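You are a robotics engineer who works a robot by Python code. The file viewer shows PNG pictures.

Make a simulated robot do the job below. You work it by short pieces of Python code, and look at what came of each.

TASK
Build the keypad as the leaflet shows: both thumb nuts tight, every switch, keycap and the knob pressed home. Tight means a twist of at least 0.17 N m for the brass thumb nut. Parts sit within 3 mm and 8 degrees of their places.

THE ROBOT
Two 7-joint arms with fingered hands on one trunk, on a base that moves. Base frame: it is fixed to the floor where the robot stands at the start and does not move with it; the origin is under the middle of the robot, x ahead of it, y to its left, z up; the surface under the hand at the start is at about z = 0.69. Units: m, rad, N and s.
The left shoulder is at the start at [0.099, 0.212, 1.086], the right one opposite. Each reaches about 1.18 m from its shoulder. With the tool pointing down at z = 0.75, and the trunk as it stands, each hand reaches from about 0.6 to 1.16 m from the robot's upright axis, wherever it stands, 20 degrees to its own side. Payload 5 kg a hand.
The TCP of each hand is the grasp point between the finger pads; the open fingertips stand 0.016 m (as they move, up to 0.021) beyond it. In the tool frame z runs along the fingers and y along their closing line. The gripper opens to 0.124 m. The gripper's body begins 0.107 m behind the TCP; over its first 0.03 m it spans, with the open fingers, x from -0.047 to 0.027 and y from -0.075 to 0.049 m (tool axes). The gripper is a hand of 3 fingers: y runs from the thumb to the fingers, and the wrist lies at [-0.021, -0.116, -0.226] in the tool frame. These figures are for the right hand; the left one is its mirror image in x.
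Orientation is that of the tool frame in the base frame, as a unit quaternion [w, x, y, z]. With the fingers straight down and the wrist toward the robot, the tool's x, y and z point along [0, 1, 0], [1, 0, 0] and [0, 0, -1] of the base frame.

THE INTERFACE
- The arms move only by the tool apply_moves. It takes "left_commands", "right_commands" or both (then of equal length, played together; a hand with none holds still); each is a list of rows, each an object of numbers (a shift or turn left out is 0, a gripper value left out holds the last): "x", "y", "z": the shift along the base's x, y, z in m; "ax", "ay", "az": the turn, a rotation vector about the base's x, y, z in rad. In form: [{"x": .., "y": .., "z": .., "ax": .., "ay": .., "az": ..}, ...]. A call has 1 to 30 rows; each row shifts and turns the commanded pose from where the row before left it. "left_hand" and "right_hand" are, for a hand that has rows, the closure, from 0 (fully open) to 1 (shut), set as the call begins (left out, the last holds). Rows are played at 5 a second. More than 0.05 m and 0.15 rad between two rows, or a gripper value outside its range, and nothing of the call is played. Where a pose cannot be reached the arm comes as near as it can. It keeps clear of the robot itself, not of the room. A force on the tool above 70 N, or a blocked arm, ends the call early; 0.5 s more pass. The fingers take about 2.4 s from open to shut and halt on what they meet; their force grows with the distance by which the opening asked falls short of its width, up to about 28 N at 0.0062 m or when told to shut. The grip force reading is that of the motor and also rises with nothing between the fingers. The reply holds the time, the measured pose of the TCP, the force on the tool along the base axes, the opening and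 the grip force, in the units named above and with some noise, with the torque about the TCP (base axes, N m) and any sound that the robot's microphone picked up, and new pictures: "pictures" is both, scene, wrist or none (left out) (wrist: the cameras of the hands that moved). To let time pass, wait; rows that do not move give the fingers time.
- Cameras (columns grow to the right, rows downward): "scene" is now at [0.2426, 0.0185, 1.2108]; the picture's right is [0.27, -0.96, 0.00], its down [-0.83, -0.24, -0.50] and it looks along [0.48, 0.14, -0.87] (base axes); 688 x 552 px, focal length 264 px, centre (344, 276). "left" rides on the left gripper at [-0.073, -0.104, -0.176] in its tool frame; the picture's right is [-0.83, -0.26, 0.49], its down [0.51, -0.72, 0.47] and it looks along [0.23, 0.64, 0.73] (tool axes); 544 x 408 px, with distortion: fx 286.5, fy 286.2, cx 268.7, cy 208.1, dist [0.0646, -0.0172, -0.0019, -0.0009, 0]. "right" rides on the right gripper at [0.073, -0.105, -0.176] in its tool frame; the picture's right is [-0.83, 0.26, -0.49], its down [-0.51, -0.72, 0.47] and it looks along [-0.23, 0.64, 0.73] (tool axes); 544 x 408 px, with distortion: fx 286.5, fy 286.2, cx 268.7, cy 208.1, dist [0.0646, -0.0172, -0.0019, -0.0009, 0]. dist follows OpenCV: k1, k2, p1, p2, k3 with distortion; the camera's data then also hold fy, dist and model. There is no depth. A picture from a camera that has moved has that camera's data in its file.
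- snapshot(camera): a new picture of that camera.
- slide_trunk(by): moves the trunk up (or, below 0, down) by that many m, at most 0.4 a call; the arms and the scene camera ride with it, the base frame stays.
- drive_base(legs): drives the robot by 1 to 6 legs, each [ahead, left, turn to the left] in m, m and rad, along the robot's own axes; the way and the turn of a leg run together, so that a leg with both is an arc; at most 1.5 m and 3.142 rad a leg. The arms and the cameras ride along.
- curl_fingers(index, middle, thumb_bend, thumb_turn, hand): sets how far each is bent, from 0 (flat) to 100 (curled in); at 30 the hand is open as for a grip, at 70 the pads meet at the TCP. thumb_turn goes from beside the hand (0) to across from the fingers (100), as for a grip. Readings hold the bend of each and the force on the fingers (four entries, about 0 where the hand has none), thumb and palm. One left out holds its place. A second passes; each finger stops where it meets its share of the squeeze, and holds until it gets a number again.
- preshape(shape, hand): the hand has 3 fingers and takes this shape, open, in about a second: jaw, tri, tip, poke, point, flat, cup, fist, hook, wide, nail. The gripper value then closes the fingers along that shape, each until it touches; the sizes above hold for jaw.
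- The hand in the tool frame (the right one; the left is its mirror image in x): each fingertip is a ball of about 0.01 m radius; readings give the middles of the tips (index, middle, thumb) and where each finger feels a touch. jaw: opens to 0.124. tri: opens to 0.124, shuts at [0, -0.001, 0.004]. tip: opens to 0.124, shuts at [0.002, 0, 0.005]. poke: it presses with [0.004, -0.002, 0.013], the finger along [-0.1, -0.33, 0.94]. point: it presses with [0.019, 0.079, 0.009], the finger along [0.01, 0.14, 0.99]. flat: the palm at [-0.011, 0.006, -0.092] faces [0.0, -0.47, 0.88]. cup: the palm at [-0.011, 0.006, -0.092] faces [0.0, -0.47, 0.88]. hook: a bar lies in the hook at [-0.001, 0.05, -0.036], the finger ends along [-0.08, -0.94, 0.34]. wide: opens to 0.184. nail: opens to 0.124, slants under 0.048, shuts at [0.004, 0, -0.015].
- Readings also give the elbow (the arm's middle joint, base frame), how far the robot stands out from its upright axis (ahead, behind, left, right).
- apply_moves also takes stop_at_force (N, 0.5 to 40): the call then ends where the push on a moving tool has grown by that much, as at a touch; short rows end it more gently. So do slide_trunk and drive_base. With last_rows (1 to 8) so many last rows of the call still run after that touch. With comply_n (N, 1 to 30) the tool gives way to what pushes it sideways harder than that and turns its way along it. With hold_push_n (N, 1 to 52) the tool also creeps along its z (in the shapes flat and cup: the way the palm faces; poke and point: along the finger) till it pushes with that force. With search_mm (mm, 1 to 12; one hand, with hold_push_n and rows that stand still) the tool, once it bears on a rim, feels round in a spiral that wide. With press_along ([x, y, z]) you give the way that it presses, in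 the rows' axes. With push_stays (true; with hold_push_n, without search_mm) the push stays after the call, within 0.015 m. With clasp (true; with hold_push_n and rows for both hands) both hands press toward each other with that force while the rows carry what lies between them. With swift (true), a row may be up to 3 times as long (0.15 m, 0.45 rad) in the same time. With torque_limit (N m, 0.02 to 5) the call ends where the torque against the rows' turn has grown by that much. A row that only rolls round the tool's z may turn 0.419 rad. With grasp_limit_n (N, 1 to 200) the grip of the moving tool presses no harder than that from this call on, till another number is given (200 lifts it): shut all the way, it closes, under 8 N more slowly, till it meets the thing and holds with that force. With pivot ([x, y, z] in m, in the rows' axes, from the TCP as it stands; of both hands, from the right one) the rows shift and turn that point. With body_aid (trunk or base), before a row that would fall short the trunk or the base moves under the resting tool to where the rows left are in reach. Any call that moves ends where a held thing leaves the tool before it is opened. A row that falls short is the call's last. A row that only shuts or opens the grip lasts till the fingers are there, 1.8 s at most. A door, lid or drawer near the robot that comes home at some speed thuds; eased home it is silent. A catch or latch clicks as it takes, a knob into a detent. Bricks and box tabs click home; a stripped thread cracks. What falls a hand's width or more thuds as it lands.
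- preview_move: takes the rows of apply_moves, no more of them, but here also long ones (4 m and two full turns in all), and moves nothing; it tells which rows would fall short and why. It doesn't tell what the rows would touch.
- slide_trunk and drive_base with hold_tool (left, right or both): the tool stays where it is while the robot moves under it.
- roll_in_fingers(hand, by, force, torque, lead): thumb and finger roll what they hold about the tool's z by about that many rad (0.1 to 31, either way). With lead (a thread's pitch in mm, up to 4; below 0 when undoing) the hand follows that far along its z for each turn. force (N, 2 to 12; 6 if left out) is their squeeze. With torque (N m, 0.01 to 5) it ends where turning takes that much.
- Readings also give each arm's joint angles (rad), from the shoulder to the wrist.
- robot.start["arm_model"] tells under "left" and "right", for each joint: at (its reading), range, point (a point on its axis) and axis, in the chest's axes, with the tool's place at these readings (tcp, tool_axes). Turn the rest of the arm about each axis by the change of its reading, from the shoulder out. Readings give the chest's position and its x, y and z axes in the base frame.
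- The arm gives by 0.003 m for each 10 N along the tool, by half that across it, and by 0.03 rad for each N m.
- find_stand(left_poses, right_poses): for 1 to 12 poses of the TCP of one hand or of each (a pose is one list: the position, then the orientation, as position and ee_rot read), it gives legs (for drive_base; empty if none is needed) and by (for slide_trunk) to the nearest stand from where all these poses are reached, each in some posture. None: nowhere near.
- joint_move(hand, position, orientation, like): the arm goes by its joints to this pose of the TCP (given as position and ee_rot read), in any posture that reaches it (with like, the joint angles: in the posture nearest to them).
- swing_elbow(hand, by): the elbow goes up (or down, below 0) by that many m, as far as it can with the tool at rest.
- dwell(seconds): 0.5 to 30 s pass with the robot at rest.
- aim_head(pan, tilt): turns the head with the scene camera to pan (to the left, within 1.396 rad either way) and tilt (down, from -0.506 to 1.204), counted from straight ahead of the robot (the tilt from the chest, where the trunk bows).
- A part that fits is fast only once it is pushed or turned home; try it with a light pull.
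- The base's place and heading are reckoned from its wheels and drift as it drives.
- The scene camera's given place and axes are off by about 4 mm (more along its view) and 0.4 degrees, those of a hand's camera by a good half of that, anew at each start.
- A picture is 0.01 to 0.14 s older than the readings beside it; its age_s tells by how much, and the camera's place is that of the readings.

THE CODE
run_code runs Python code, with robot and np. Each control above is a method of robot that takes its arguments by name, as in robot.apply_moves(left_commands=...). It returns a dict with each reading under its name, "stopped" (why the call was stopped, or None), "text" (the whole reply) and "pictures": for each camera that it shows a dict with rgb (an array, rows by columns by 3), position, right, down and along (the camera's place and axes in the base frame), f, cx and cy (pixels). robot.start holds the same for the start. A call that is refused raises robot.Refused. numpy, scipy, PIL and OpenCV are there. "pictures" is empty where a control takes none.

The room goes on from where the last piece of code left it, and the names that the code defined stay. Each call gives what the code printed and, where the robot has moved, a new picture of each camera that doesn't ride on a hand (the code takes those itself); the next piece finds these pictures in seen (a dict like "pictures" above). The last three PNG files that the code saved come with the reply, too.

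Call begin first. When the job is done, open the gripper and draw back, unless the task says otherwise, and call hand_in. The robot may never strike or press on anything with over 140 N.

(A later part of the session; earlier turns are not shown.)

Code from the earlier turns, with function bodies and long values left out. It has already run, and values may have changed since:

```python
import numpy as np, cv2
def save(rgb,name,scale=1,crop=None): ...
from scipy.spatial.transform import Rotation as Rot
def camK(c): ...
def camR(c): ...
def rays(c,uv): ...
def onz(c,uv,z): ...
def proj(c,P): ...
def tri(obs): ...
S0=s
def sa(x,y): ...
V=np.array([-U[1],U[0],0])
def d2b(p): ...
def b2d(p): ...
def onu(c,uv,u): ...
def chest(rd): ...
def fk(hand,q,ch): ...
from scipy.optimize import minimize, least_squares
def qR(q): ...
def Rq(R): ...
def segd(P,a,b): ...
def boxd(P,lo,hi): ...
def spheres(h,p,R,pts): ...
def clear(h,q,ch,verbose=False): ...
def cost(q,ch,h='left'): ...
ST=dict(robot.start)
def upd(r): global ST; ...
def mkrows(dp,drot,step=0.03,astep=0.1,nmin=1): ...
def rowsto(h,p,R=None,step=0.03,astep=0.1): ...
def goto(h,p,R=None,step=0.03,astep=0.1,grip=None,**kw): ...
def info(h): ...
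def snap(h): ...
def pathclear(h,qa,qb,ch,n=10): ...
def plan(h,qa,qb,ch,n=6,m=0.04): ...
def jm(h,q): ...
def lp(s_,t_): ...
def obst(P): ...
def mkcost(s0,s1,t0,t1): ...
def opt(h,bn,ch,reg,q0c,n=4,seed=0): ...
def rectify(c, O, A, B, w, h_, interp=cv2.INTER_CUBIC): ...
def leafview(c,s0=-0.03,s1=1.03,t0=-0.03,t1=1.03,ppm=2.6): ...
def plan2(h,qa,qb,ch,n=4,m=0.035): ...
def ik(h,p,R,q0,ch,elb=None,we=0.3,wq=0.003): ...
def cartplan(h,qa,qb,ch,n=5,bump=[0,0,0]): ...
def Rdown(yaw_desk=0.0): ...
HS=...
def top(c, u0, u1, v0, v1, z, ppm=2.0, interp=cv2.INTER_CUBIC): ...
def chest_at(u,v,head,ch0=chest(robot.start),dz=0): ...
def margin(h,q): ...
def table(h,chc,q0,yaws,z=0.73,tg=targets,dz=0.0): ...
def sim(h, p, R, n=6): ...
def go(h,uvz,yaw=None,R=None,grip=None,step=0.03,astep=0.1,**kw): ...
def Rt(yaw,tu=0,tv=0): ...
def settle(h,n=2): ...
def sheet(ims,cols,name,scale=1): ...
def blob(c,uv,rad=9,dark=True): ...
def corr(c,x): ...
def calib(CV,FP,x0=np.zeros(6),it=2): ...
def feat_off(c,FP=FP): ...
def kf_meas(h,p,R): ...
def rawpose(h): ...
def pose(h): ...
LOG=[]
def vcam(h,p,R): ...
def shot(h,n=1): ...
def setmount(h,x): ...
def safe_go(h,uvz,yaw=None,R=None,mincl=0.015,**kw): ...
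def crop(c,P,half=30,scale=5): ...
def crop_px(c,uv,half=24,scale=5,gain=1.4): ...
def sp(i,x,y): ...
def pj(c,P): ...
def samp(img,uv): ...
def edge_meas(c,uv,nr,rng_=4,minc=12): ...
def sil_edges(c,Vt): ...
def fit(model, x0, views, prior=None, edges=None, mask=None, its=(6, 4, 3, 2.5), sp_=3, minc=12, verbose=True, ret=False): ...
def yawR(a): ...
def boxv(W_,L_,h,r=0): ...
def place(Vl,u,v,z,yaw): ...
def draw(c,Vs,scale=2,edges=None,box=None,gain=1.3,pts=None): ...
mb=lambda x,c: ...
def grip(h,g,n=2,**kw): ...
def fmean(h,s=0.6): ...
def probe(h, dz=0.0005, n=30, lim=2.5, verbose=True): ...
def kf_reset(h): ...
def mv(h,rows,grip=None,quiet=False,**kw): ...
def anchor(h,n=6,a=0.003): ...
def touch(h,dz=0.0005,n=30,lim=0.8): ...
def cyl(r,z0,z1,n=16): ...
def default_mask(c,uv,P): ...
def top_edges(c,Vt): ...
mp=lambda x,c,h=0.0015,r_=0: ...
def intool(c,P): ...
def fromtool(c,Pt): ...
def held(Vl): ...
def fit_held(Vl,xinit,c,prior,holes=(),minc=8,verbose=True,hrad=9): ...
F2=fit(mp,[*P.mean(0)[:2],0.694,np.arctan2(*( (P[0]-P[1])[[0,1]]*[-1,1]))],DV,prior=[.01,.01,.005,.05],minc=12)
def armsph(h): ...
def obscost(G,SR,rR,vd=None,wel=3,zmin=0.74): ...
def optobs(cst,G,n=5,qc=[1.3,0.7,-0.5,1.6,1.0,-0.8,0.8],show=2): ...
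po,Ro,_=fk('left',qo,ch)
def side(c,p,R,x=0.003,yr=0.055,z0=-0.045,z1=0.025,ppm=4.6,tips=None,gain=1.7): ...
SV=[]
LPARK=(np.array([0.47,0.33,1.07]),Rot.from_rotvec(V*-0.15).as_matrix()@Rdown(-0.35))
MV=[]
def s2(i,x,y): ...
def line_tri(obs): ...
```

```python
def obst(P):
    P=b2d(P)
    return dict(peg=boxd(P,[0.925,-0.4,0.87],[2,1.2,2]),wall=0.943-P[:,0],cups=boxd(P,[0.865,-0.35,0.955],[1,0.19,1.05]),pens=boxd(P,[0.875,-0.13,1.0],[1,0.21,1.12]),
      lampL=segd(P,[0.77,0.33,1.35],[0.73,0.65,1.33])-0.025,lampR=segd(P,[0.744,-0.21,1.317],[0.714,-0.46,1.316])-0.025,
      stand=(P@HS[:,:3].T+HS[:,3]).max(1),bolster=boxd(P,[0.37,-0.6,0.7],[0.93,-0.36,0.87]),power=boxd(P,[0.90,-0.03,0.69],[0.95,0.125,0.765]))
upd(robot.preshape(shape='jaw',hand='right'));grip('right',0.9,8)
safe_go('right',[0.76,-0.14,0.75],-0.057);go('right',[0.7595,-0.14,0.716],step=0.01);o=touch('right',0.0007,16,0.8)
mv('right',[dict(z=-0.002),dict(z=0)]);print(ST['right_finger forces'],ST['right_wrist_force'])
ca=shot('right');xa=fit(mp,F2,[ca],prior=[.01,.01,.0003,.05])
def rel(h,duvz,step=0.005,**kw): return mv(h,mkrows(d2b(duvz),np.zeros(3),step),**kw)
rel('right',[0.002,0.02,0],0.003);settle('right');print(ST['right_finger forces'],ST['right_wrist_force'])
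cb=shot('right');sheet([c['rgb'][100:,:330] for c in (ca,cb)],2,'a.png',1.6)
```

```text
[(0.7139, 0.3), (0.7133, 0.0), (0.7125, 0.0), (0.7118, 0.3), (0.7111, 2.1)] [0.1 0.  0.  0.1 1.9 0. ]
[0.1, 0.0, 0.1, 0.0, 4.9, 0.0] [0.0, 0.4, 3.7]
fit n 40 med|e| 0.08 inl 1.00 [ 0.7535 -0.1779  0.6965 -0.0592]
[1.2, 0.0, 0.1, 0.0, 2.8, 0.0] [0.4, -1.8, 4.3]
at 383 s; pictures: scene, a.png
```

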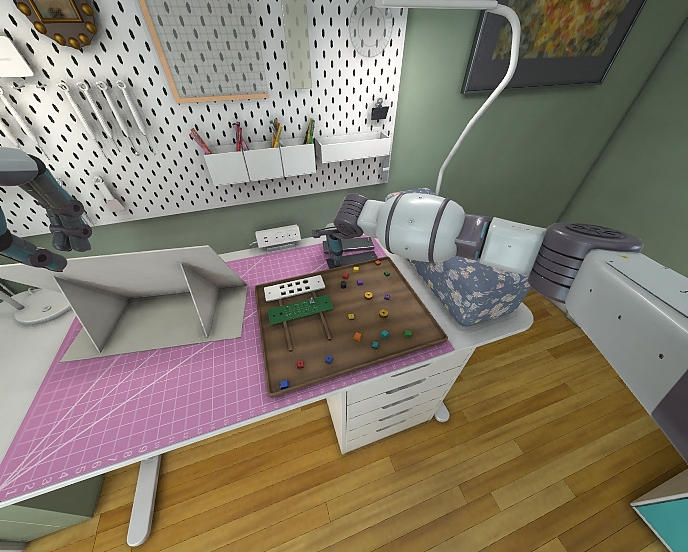

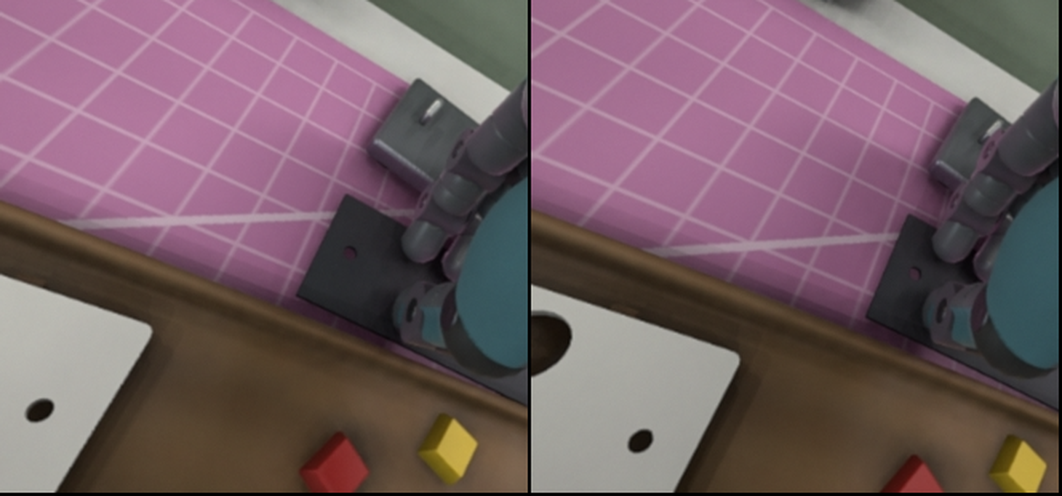

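```python
mv('right',[dict(z=0.01)]*5);safe_go('right',[0.70,-0.14,0.77],-0.057)
r=upd(robot.preshape(shape='point',hand='right'));print(r['right_fingertips'],r['right_bend'],r['right_finger_gap'])
settle('right',3);print(ST['right_fingertips'],ST['right_bend'])
c=shot('right');p,R=pose('right');save(draw(c,[],2,pts=p+np.array(ST['right_fingertips'])@R.T),'a.png')
```

```text
[[0.0188, 0.0786, -0.0008], [-0.0142, -0.0101, -0.0638], [0.0241, 0.0411, -0.0343]] [27.0, 96.0, 100.0, 65.0] 0.0002
[[0.0195, 0.0784, 0.0004], [-0.0138, -0.0098, -0.069], [0.023, 0.0372, -0.033]] [28.0, 100.0, 100.0, 86.0]
at 388 s; pictures: scene, a.png
```

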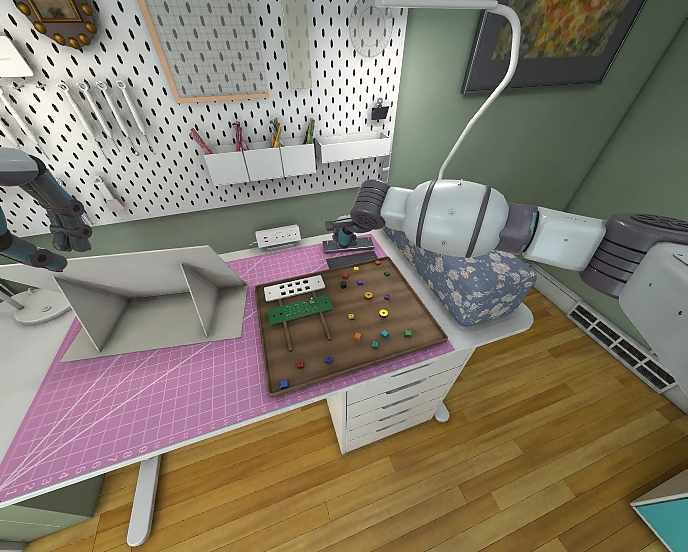

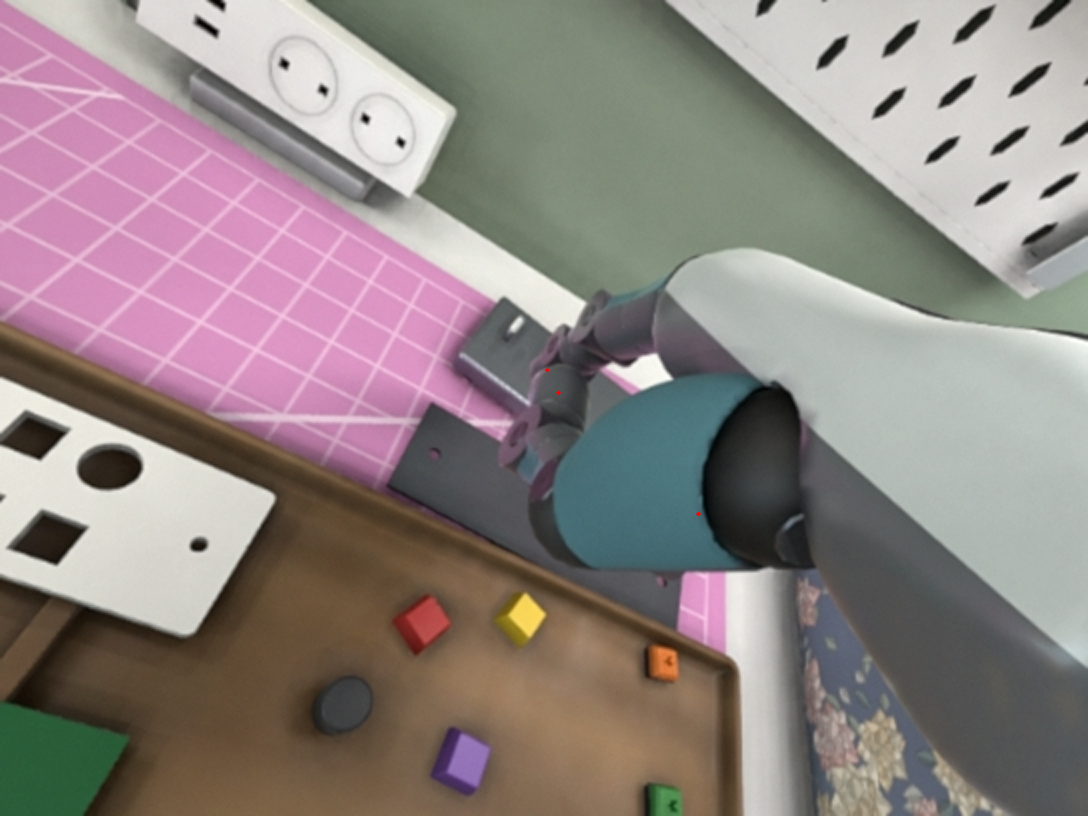

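```python
Rp=Rot.from_rotvec(V*0.06).as_matrix()@Rdown(0)
def tipgo(h,uvz,off,R=None,safe=True,**kw):
    R=pose(h)[1] if R is None else R
    p=d2b(uvz)-R@np.array(off)
    return (safe_go if safe else go)(h,b2d(p),R=R,**kw)
PT=[0.0192,0.0785,0.0]
print(b2d(Rp[:,1]))
tipgo('right',[0.761,-0.106,0.735],PT,Rp);tipgo('right',[0.761,-0.106,0.711],PT,Rp,safe=False,step=0.008);print(ST['right_finger forces'])
o=touch('right',0.0007,16,0.8);mv('right',[dict(z=-0.0015),dict(z=0)]);print(ST['right_finger forces'],ST['right_wrist_force'])
ca=shot('right')
rel('right',[0.001,0.02,0],0.003);settle('right');print(ST['right_finger forces'],ST['right_wrist_force'],ST['right_fingertips'])
cb=shot('right');sheet([c['rgb'][50:,:330] for c in (ca,cb)],2,'a.png',1.6)
```

```text
[ 0.9982 -0.     -0.06  ]
[0.0, 0.1, 0.1, 0.0, 0.1, 0.0]
[(0.7105, 0.3), (0.7099, 0.2), (0.7092, 0.2), (0.7087, 0.9), (0.708, 1.0)] [1. 0. 0. 0. 0. 0.]
[3.9, 0.1, 0.1, 0.1, 0.0, 0.0] [-0.6, -0.9, 3.7]
[3.1, 0.0, 0.0, 0.1, 0.0, 0.0] [0.8, -0.3, 3.3] [[0.0191, 0.0779, -0.0008], [-0.0138, -0.0098, -0.069], [0.023, 0.0372, -0.033]]
at 399 s; pictures: scene, a.png
```

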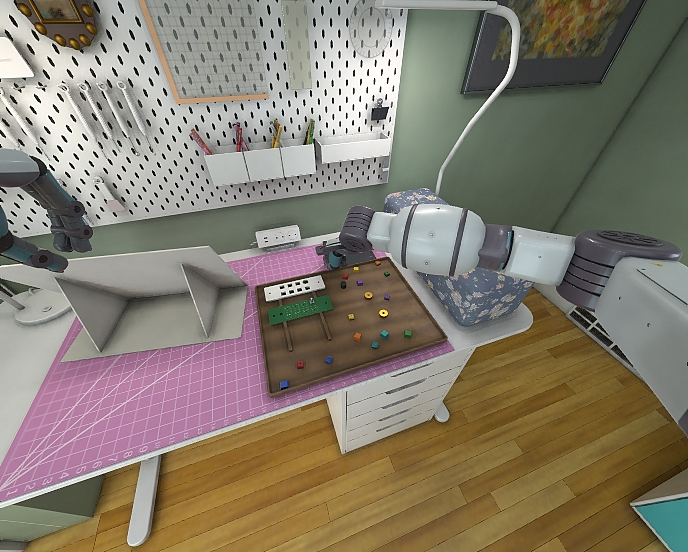

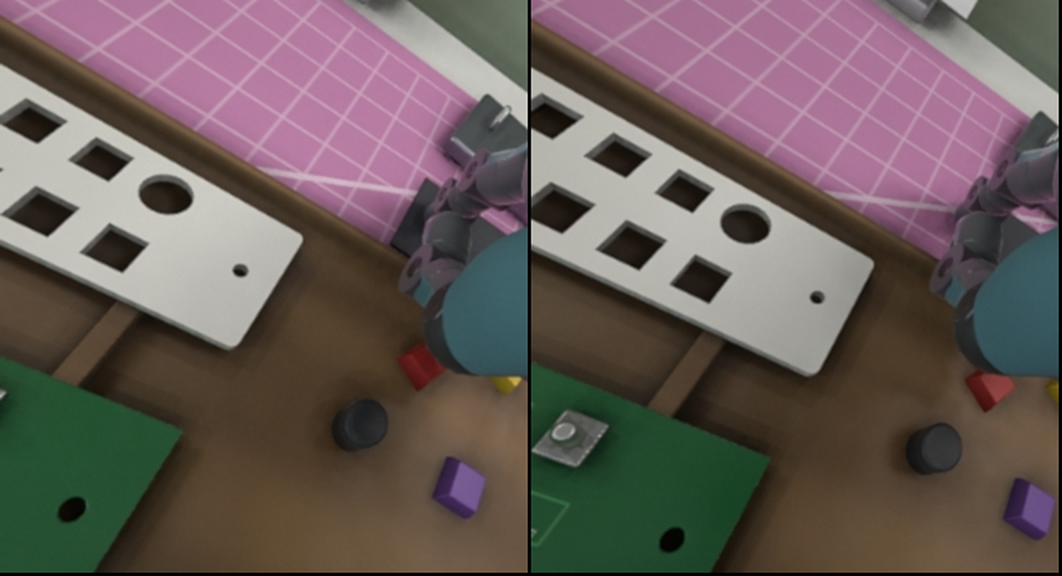

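```python
print(fmean('right',1.5))
mv('right',[dict(z=0.005)]*4);print(fmean('right',1.5));mv('right',[dict(z=0.02)]*2)
safe_go('right',[0.76,-0.27,0.78],0.0);settle('right');c=shot('right',2)
x=fit(mp,F2,[c],prior=[.01,.01,.0003,.05],its=(12,8,4,2.5));print(F2)
save(draw(c,[mp(x,c)],2),'a.png')
```

```text
[1.5 0.7 2.7]
[ 0.4 -0.2 -0.7]
fit n 176 med|e| 0.24 inl 1.00 [ 0.7606 -0.1712  0.6977 -0.0349]
[ 0.7571 -0.1781  0.6966 -0.0568]
at 407 s; pictures: scene, a.png
```

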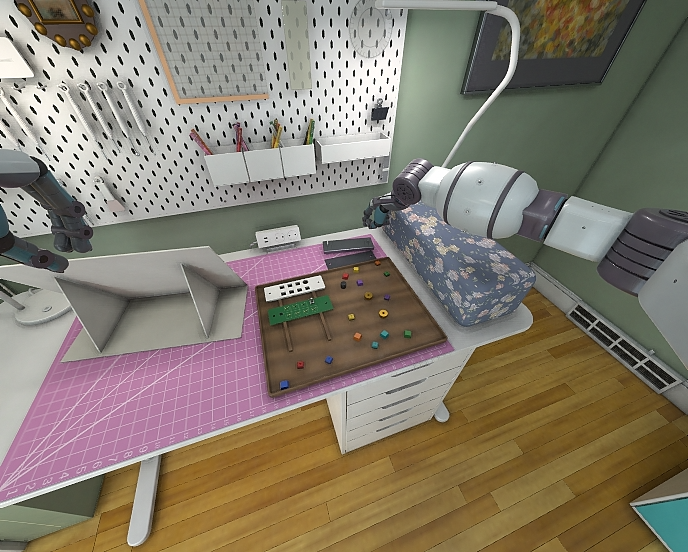

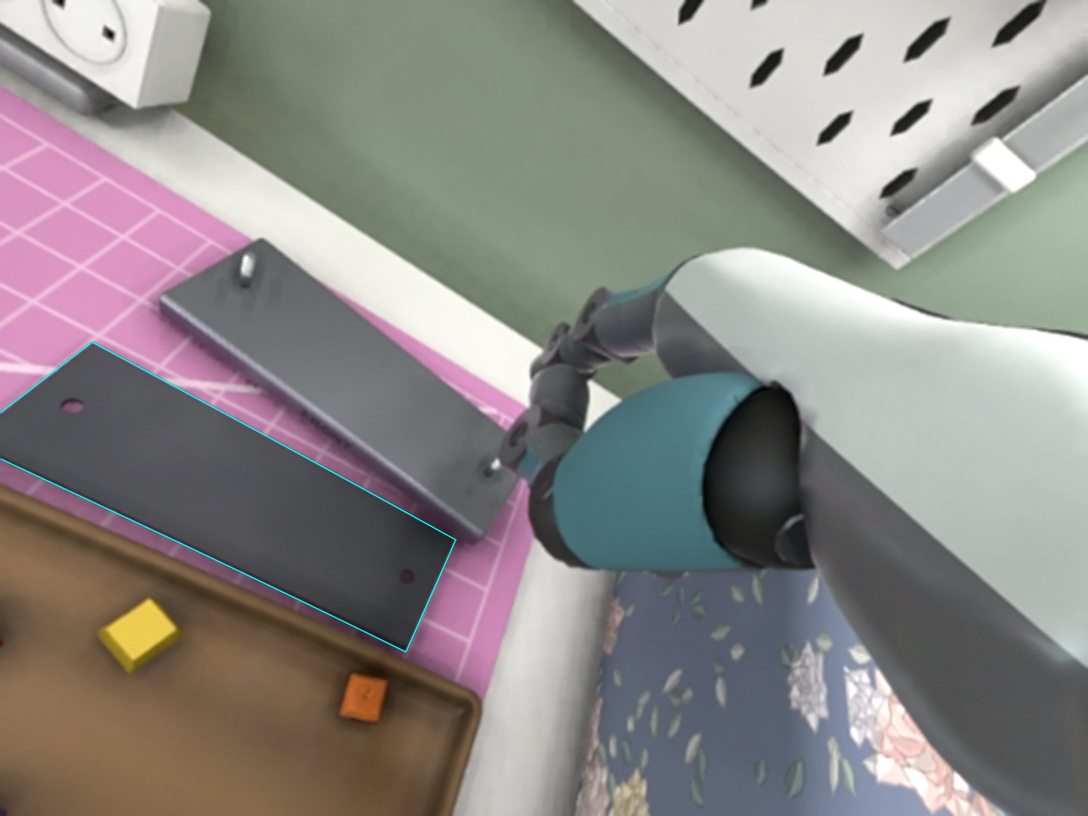

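```python
F2=x.copy()
safe_go('right',[0.72,-0.22,0.80],0.0)
upd(robot.preshape(shape='jaw',hand='right'));grip('right',0.7,8)
def Rpitch(yaw,a): return Rdown(yaw)@Rot.from_rotvec([a,0,0]).as_matrix()
Rq_=Rpitch(-1.57,0.25);print(b2d(Rq_[:,1]),b2d(Rq_[:,2]))
NT=np.array([-0.004,0.0325,0.017])
for tgt in ([0.758,-0.266,0.75],[0.758,-0.266,0.696],[0.76,-0.07,0.696]):
    p=d2b(tgt)-Rq_@NT;print(b2d(p),sim('right',p,Rq_,6),robot.preview_move(right_commands=rowsto('right',p,Rq_))['text'][:300])
```

```text
[ 0.0008 -0.9689 -0.2474] [-0.0002  0.2474 -0.9689]
[ 0.762  -0.2387  0.7745] ((np.float64(0.0), 'cups', 'cam'), np.float64(0.0), np.float64(0.25)) every row is in reach
right fingertips at the last pose, as now bent (base frame): [[0.814, -0.006, 0.763], [0.793, -0.015, 0.763], [0.789, 0.044, 0.778]]
[ 0.762  -0.2387  0.7205] ((np.float64(0.011), 'cups', 'cam'), np.float64(0.0), np.float64(0.32)) every row is in reach
right fingertips at the last pose, as now bent (base frame): [[0.814, -0.006, 0.709], [0.793, -0.015, 0.708], [0.789, 0.044, 0.724]]
[ 0.764  -0.0427  0.7205] ((np.float64(0.01), 'cups', 'cam'), np.float64(0.0), np.float64(0.21)) every row is in reach
right fingertips at the last pose, as now bent (base frame): [[0.754, 0.181, 0.709], [0.732, 0.172, 0.708], [0.728, 0.231, 0.724]]
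at 412 s; pictures: scene
```

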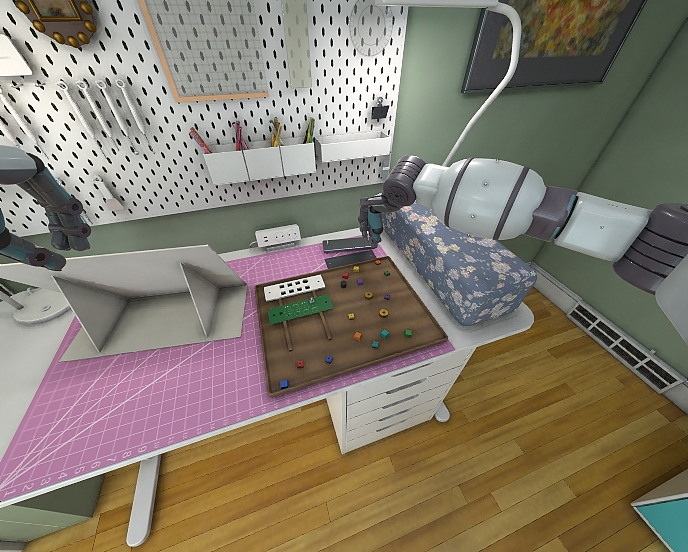

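```python
S8=seen['scene'];save(S8['rgb'],'a.png',6,(270,115,410,185));cL=SV[0][0];save(cL['rgb'],'b.png',5,(100,60,270,150))
for n,o in dict(TR=[(S0,(487,6)),(cL,(250,89.5)),(S8,(390,133))],BR=[(S0,(476,40)),(cL,(250,115)),(S8,(390,153))],BL=[(S0,(363,43)),(cL,(155,114)),(S8,(322,162))],cupBR=[(S0,(353,60)),(cL,(144,130)),(S8,(315,172))]).items():
    P,e=tri(o);print(n,b2d(P),np.abs(e).max())
```

```text
TR [ 0.9004 -0.3524  1.0417] 2.6
BR [ 0.9037 -0.3571  0.987 ] 1.1
BL [ 0.9005 -0.1279  0.9865] 1.6
cupBR [ 0.9026 -0.1064  0.9588] 1.5
at 412 s; pictures: a.png, b.png
```

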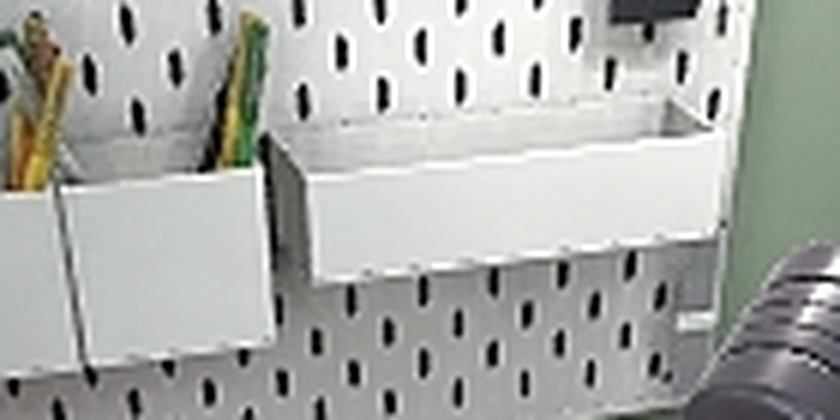

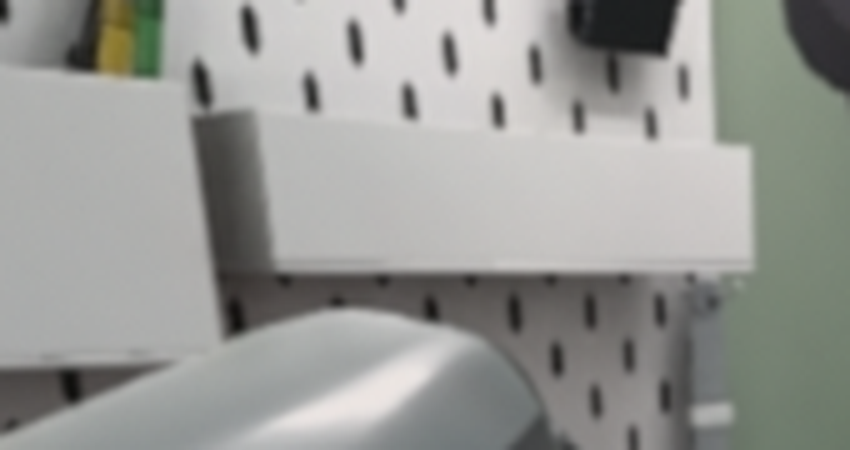

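```python
def obst(P):
    P=b2d(P)
    return dict(peg=boxd(P,[0.925,-0.4,0.87],[2,1.2,2]),wall=0.943-P[:,0],cups=boxd(P,[0.882,-0.112,0.955],[1,0.19,1.05]),trough=boxd(P,[0.89,-0.36,0.982],[1,-0.12,1.05]),pens=boxd(P,[0.875,-0.13,1.05],[1,0.21,1.12]),
      lampL=segd(P,[0.77,0.33,1.35],[0.73,0.65,1.33])-0.025,lampR=segd(P,[0.744,-0.21,1.317],[0.714,-0.46,1.316])-0.025,
      stand=(P@HS[:,:3].T+HS[:,3]).max(1),bolster=boxd(P,[0.37,-0.6,0.7],[0.93,-0.36,0.87]),power=boxd(P,[0.90,-0.03,0.69],[0.95,0.125,0.765]))
Rq_=Rpitch(-1.57-0.03,0.25)
tipgo('right',[0.72,-0.25,0.76],NT,Rq_);tipgo('right',[0.756,-0.268,0.73],NT,Rq_);info('right')
tipgo('right',[0.756,-0.268,0.70],NT,Rq_,safe=False,step=0.005);print(ST['right_finger forces'])
o=touch('right',0.0007,16,0.6);print(b2d(pose('right')[0]+Rq_@NT),ST['right_fingertips'])
mv('right',[dict(z=-0.0005),dict(z=0)]);print(ST['right_finger forces'])
ca=shot('right')
rel('right',[0.001,0.03,0],0.003);settle('right');print(ST['right_finger forces'],ST['right_wrist_force'])
cb=shot('right');sheet([c['rgb'][100:,100:430] for c in (ca,cb)],2,'a.png',1.6)
```

```text
right t 416.7 desk [ 0.7606 -0.2407  0.7548] base [0.7976 0.0137 0.7548] F [-0.1, -0.4, 0.3] gap 0.037 ff [0.1, 0.1, 0.0, 0.0, 0.1, 0.0] elbow [ 0.3253 -0.3455  1.0161] q [1.864, 0.52, -1.285, 1.079, 0.925, -1.738, 2.021] (np.float64(0.023), 'bolster', 'hand')
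[0.0, 0.1, 0.0, 0.1, 0.0, 0.1]
[(0.718, 0.3), (0.7174, 0.0), (0.7167, 0.1), (0.716, 0.3), (0.7153, 1.0)] [0.7 0.  0.1 0.1 0.1 0. ]
[ 0.7556 -0.2682  0.6908] [[0.0081, 0.0277, 0.0051], [-0.0149, 0.029, 0.0051], [0.0003, -0.0299, 0.0038]]
[2.9, 0.0, 0.1, 0.1, 0.0, 0.1]
[1.9, 0.3, 0.1, 0.0, 0.0, 0.0] [0.3, 1.2, 1.3]
at 430 s; pictures: scene, a.png
```

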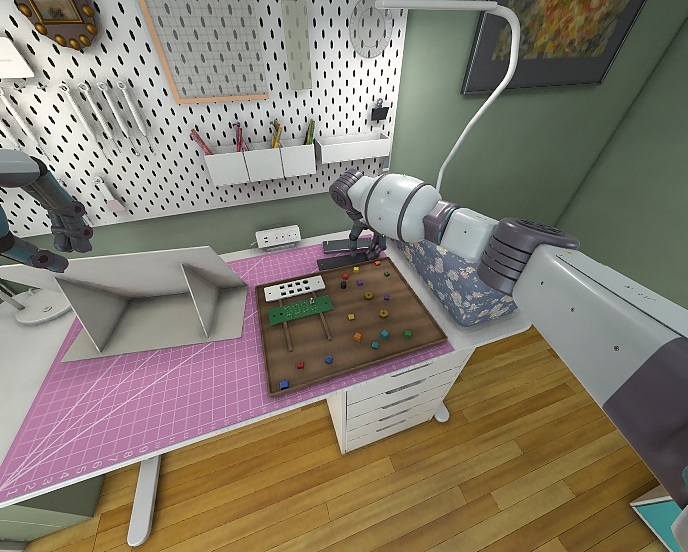

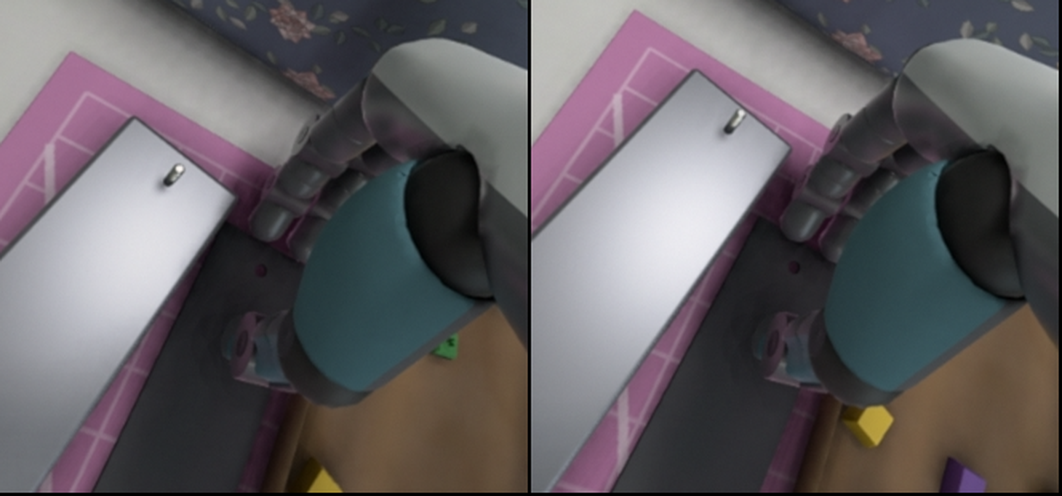

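```python
ims=[]
for i in range(4):
    r=rel('right',[0.002,0.042,0],0.005);settle('right');print(b2d(pose('right')[0]+Rq_@NT),ST['right_finger forces'],ST['right_wrist_force'])
    c=shot('right');ims.append(c['rgb'][100:,100:430])
    ff=ST['right_finger forces']
    if r['stopped'] or max(ff)>6 or ff[4]>1: break
    if max(ff[:2])<0.8: mv('right',[dict(z=-0.0006)])
    if max(ff[:2])>3: mv('right',[dict(z=0.0006)])
sheet(ims,2,'a.png',1.5);info('right')
```

```text
[ 0.7586 -0.1963  0.6905] [2.2, 0.4, 0.0, 0.0, 0.0, 0.0] [0.7, -0.3, 2.5]
[ 0.7606 -0.1543  0.6905] [2.4, 0.0, 0.1, 0.0, 0.0, 0.0] [1.7, -0.3, 2.5]
[ 0.7626 -0.1123  0.6905] [2.2, 0.1, 0.0, 0.0, 0.0, 0.0] [1.5, 0.4, 2.6]
[ 0.7645 -0.0702  0.6904] [2.0, 0.0, 0.0, 0.0, 0.0, 0.1] [0.4, 0.0, 1.6]
right t 441.2 desk [ 0.7693 -0.043   0.7149] base [0.743  0.2039 0.7149] F [0.4, 0.0, 1.6] gap 0.0358 ff [2.0, 0.0, 0.0, 0.0, 0.0, 0.1] elbow [ 0.3723 -0.2161  0.9906] q [1.831, 0.23, -1.306, 0.962, 0.883, -1.775, 2.196] (np.float64(0.022), 'cups', 'cam')
at 441 s; pictures: scene, a.png
```

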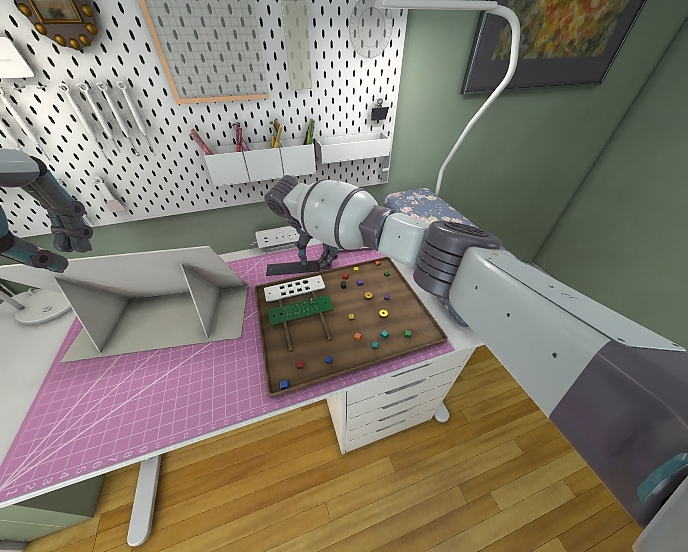

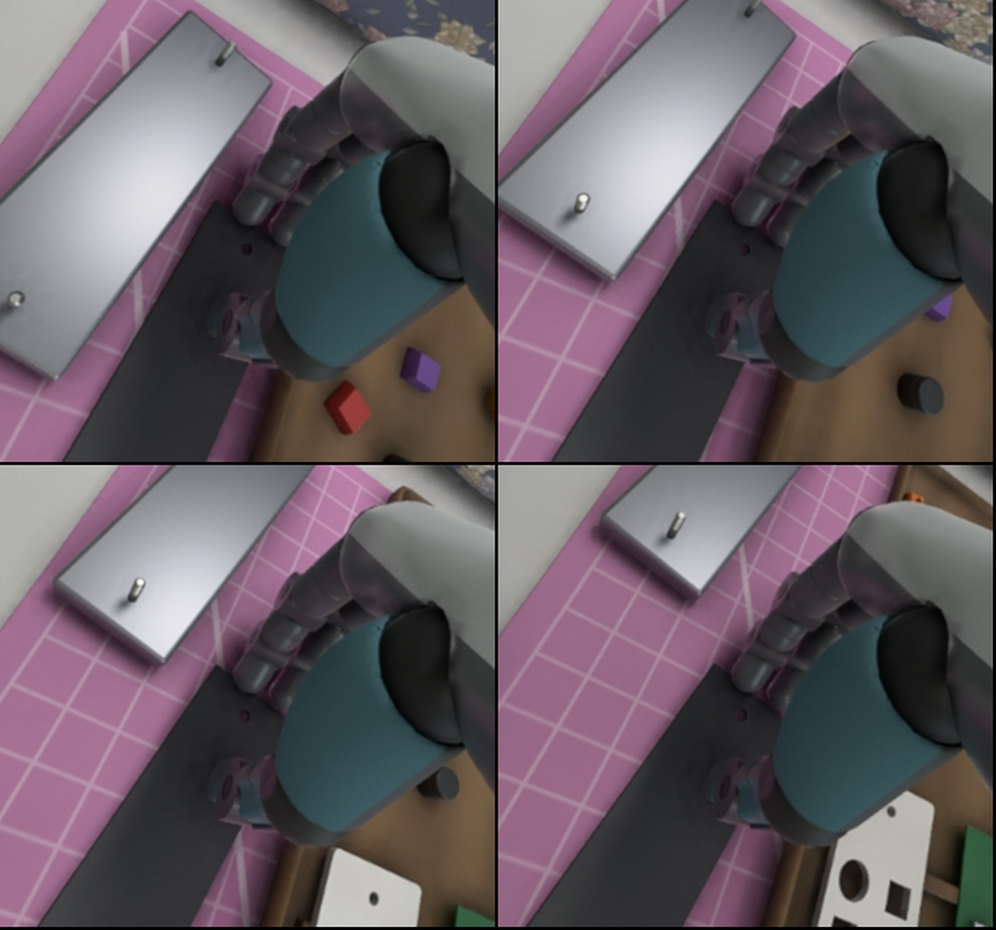

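```python
rel('right',[0,-0.006,0.001],0.003);rel('right',[-0.005,0,0.02],0.007)
safe_go('right',[0.74,-0.06,0.75],R=Rpitch(-1.0,0.1));safe_go('right',[0.79,-0.07,0.76],0.0);settle('right');c=shot('right',2)
save(top(c,0.70,0.92,-0.12,0.16,0.696,3),'b.png')
x=fit(mp,[0.785,0.02,0.6963,-0.2],[c],prior=[.02,.02,.0003,.1],its=(14,10,6,4,2.5));F3=x
save(draw(c,[mp(x,c)],2),'a.png')
```

```text
fit n 186 med|e| 0.10 inl 1.00 [ 0.7819  0.0241  0.6972 -0.1954]
at 448 s; pictures: scene, b.png, a.png
```

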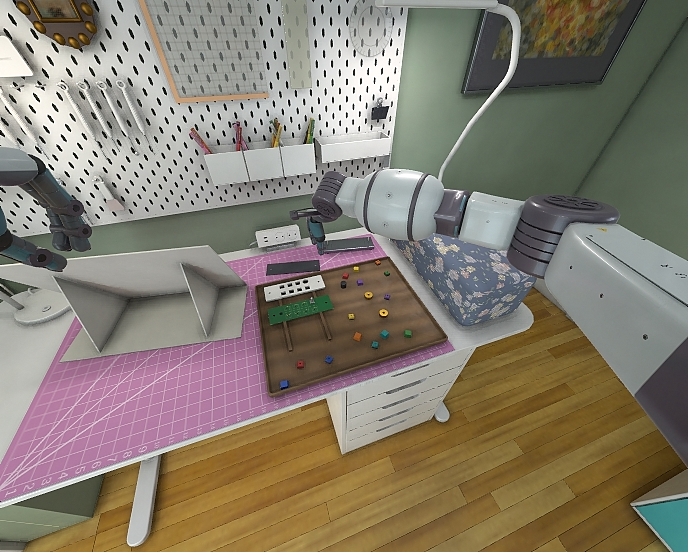

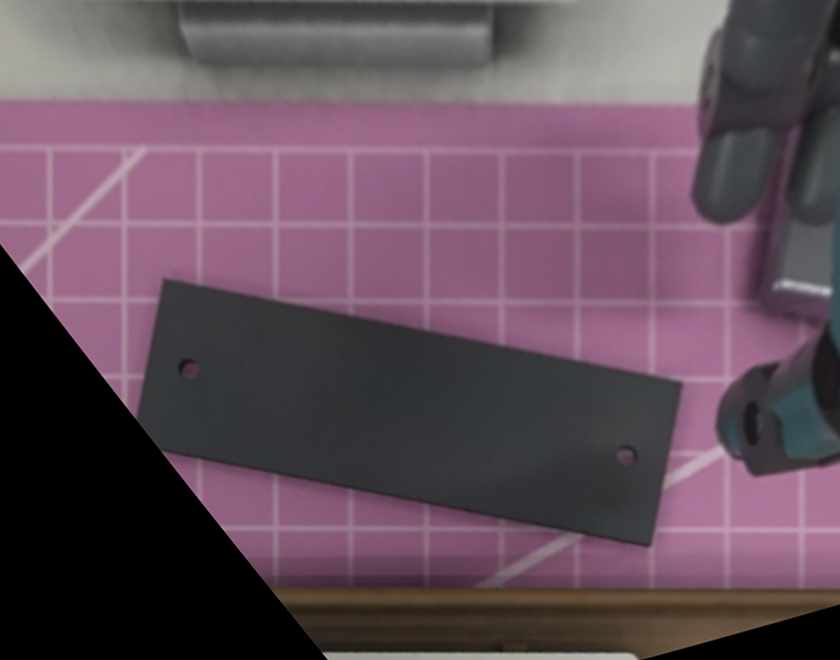

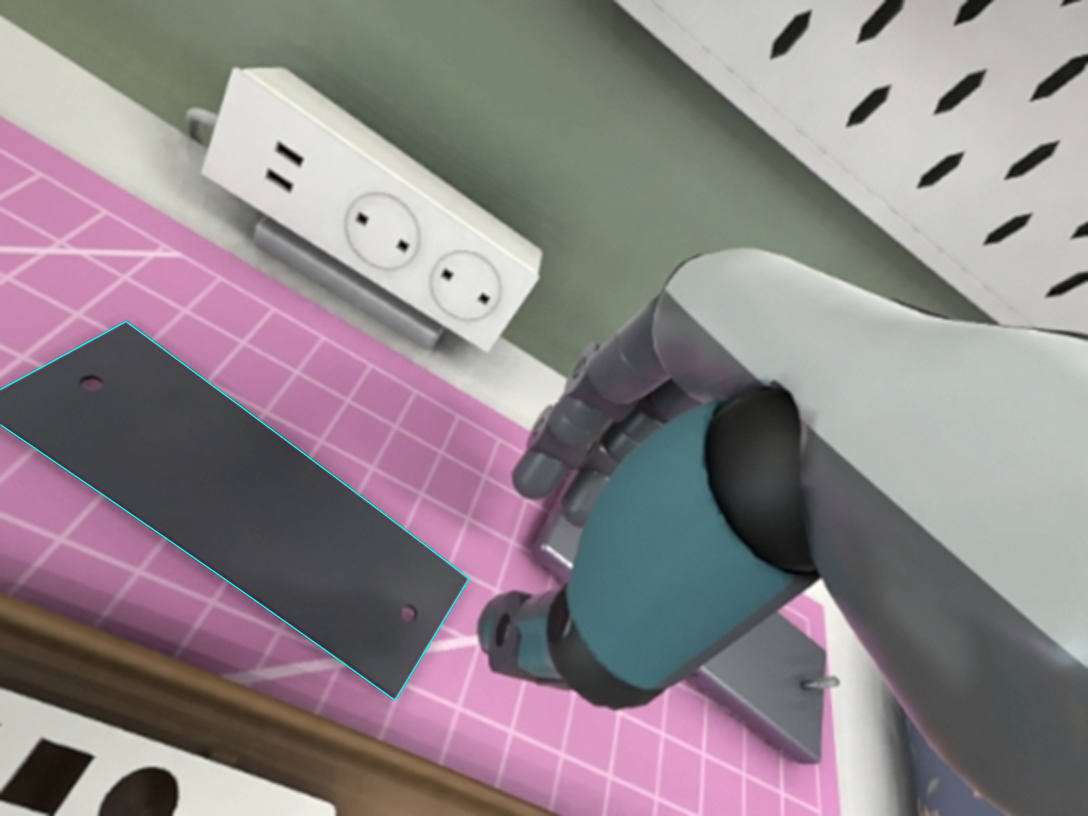

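```python
TN=np.array([0,-0.035,0.014]);Rq_=Rpitch(F3[3],-0.25);n_=np.array([np.cos(F3[3]),np.sin(F3[3]),0]);t_=np.array([-n_[1],n_[0],0])
st=np.array([F3[0],F3[1],0])-n_*0.035-t_*0.002
tipgo('right',st+[0,0,0.73],TN,Rq_);info('right')
tipgo('right',st+[0,0,0.70],TN,Rq_,safe=False,step=0.005);print(ST['right_finger forces'])
o=touch('right',0.0007,16,0.6);print(b2d(pose('right')[0]+Rq_@TN),ST['right_fingertips'])
mv('right',[dict(z=-0.0004),dict(z=0)]);print(ST['right_finger forces'])
ca=shot('right')
rel('right',n_*0.032,0.003);settle('right');print(ST['right_finger forces'],ST['right_wrist_force'])
cb=shot('right');sheet([c['rgb'][100:,50:380] for c in (ca,cb)],2,'b.png',1.6)
rel('right',-n_*0.005+[0,0,0.001],0.003);rel('right',[0,0,0.03],0.01)
safe_go('right',[0.80,-0.06,0.76],-0.1);settle('right');c=shot('right',2)
x=fit(mp,[0.808,0.02,0.6963,-0.2],[c],prior=[.02,.02,.0003,.1],its=(14,10,6,4,2.5));F3=x
save(draw(c,[mp(x,c)],2),'a.png')
```

```text
right t 449.3 desk [0.7763 0.0231 0.7521] base [0.7287 0.2688 0.7521] F [0.0, 0.1, 0.5] gap 0.0355 ff [0.1, 0.0, 0.0, 0.1, 0.0, 0.0] elbow [ 0.3411 -0.3141  1.004 ] q [1.864, 0.449, -1.543, 1.506, 0.414, -1.206, 1.428] (np.float64(0.021), 'stand', 'cam')
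[0.1, 0.0, 0.0, 0.0, 0.1, 0.0]
[(0.7187, 0.1), (0.718, 0.1), (0.7173, 0.3), (0.7166, 0.0), (0.7159, 2.8)] [0.  0.1 0.  0.  2.7 0. ]
[0.747  0.0294 0.6937] [[0.0083, 0.0284, 0.0049], [-0.0152, 0.0286, 0.0048], [-0.0001, -0.0295, 0.004]]
[0.0, 0.0, 0.0, 0.1, 2.6, 0.0]
[0.0, 0.0, 0.0, 0.0, 5.0, 0.1] [-1.2, 1.3, 5.7]
fit n 165 med|e| 0.06 inl 0.99 [ 0.8068  0.0179  0.6971 -0.166 ]
at 463 s; pictures: scene, b.png, a.png
```

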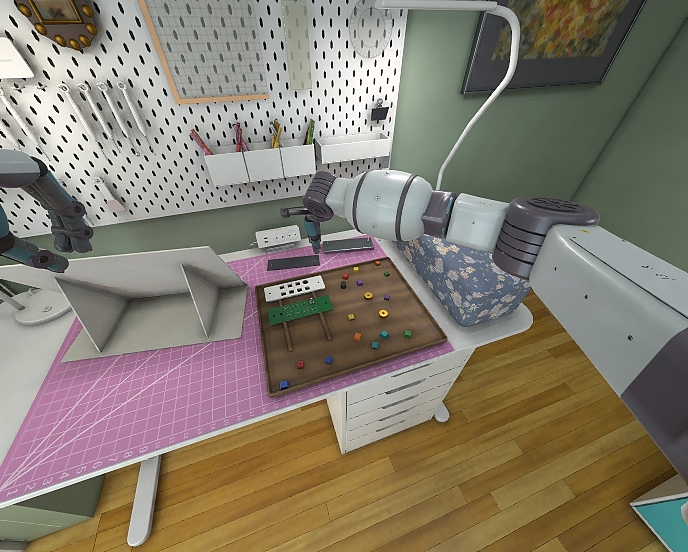

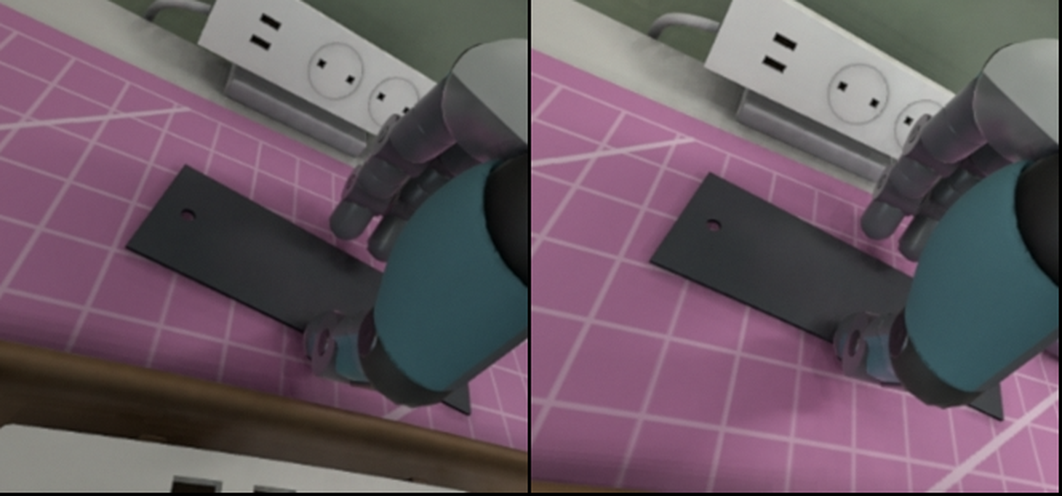

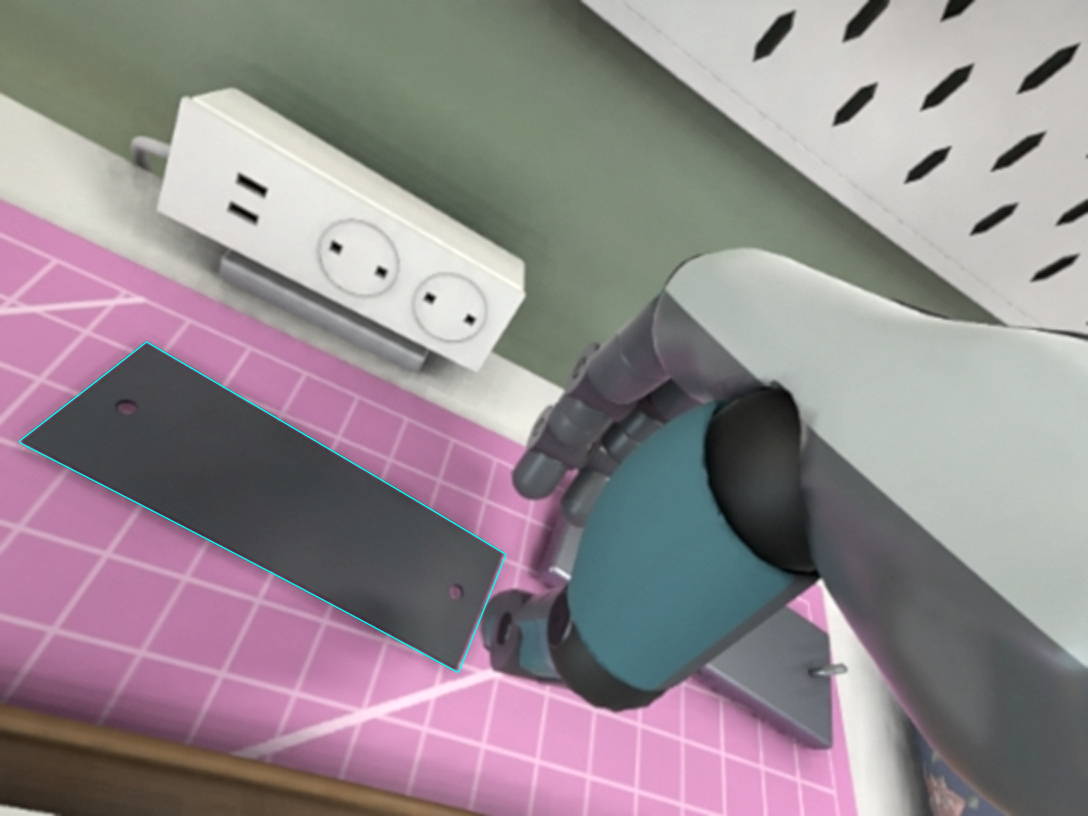

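```python
upd(robot.preshape(shape='nail',hand='right'));grip('right',0.585,8);print(ST['right_finger_gap'],ST['right_fingertips'])
NP=np.array([0.003,0,0])
tipgo('right',[F3[0],F3[1],0.735],NP,Rdown(F3[3]));anchor('right',4);tipgo('right',[F3[0],F3[1],0.71],NP,Rdown(F3[3]),safe=False,step=0.008);settle('right');info('right')
c=shot('right',2);x=fit(mp,F3,[c],prior=[.005,.005,.0002,.03])
tipgo('right',[x[0],x[1],0.699],NP,Rdown(F3[3]),safe=False,step=0.004)
o=touch('right',0.0007,16,1.0);print(ST['right_fingertips'],ST['right_wrist_force']);c=shot('right',2)
x=fit(mp,x,[c],prior=[.005,.005,.0002,.03]);print(intool(c,d2b(x[:3])))
save(draw(c,[mp(x,c)],3,box=(80,130,380,408)),'a.png')
```

```text
0.0517 [[0.0033, 0.0346, -0.0118], [-0.0125, -0.0041, -0.0553], [0.0035, -0.0357, -0.013]]
right t 471.7 desk [0.8064 0.0149 0.7098] base [0.7598 0.2706 0.7098] F [-0.1, -0.4, -0.2] gap 0.0517 ff [0.0, 0.1, 0.0, 0.0, 0.0, 0.0] elbow [ 0.3566 -0.2723  1.0058] q [1.873, 0.356, -1.52, 1.213, 0.745, -1.101, 1.148] (np.float64(0.019), 'power', 'fing')
fit n 77 med|e| 0.05 inl 1.00 [ 0.8068  0.0183  0.6971 -0.1693]
[(0.6939, 0.1), (0.6932, 0.3), (0.6925, 0.6), (0.6918, 0.5), (0.6911, 1.5)] [1.3 0.1 0.  0.  0.1 0. ]
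[[0.0033, 0.0346, -0.0118], [-0.0125, -0.0041, -0.0553], [0.0035, -0.0357, -0.013]] [1.7, 0.5, 1.2]
fit n 74 med|e| 0.05 inl 1.00 [ 0.8067  0.0186  0.6965 -0.169 ]
[ 0.0034 -0.0005 -0.0054]
at 479 s; pictures: scene, a.png
```

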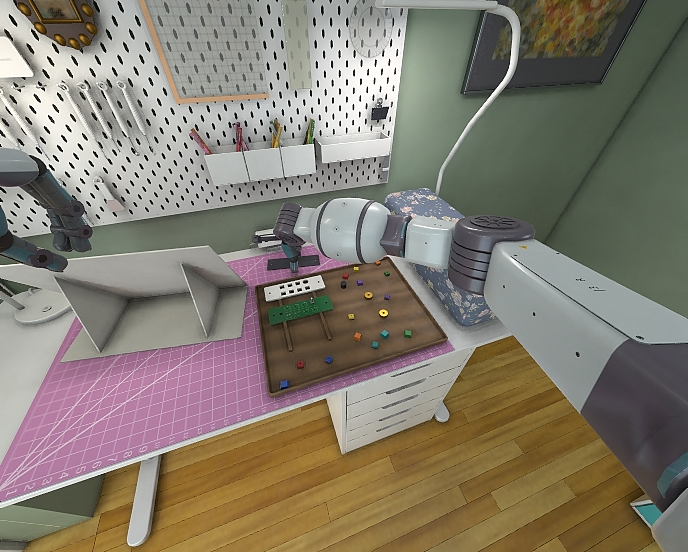

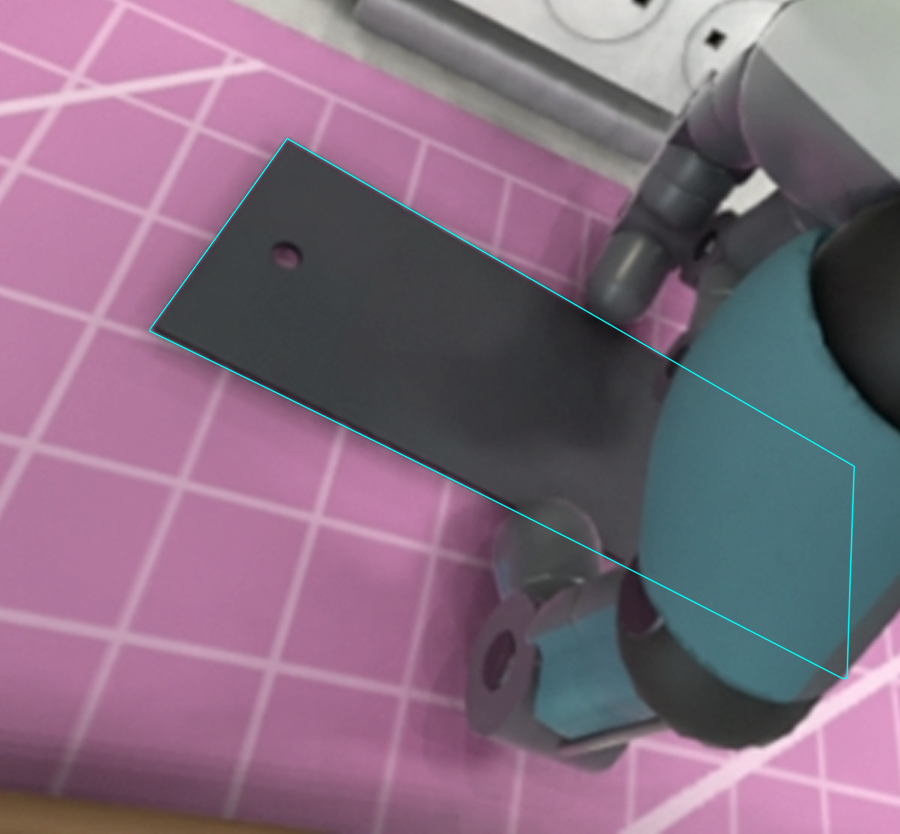

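```python
def fin(h='right'): print('  gap',ST[h+'_finger_gap'],'ff',ST[h+'_finger forces'],'tips',(np.array(ST[h+'_fingertips'])[[0,2]]*1000).round(1).tolist(),'z',ST[h+'_position'][2],'F',ST[h+'_wrist_force'],'grip',ST[h+'_grasp_force'],'t',ST['time_s'])
mv('right',[dict(z=0)]*6,hold_push_n=3);fin()
mv('right',[dict(z=0)]*12,grip=1.0,hold_push_n=3,grasp_limit_n=5);fin();print([l for l in LOG[-1][3].split('\n') if 'touch' in l or 'push' in l])
c=shot('right',2);save(draw(c,[],3,box=(80,130,380,408),gain=1.8),'a.png')
```

```text
gap 0.0511 ff [2.8, 0.1, 0.0, 0.0, 0.1, 0.1] tips [[1.8, 36.0, -11.6], [2.1, -37.8, -12.8]] z 0.692 F [-0.7, -0.9, 3.2] grip 0.0 t 479.9
  gap 0.0498 ff [5.0, 0.0, 0.1, 0.1, 3.8, 0.1] tips [[3.0, 34.1, -12.5], [3.4, -35.1, -15.3]] z 0.6911 F [0.8, -0.9, 3.4] grip 5.2 t 483.3
['right_touch: [[-0.0002, 0.029, -0.0035], -, [-0.0029, -0.0279, -0.0042]]']
at 483 s; pictures: scene, a.png
```

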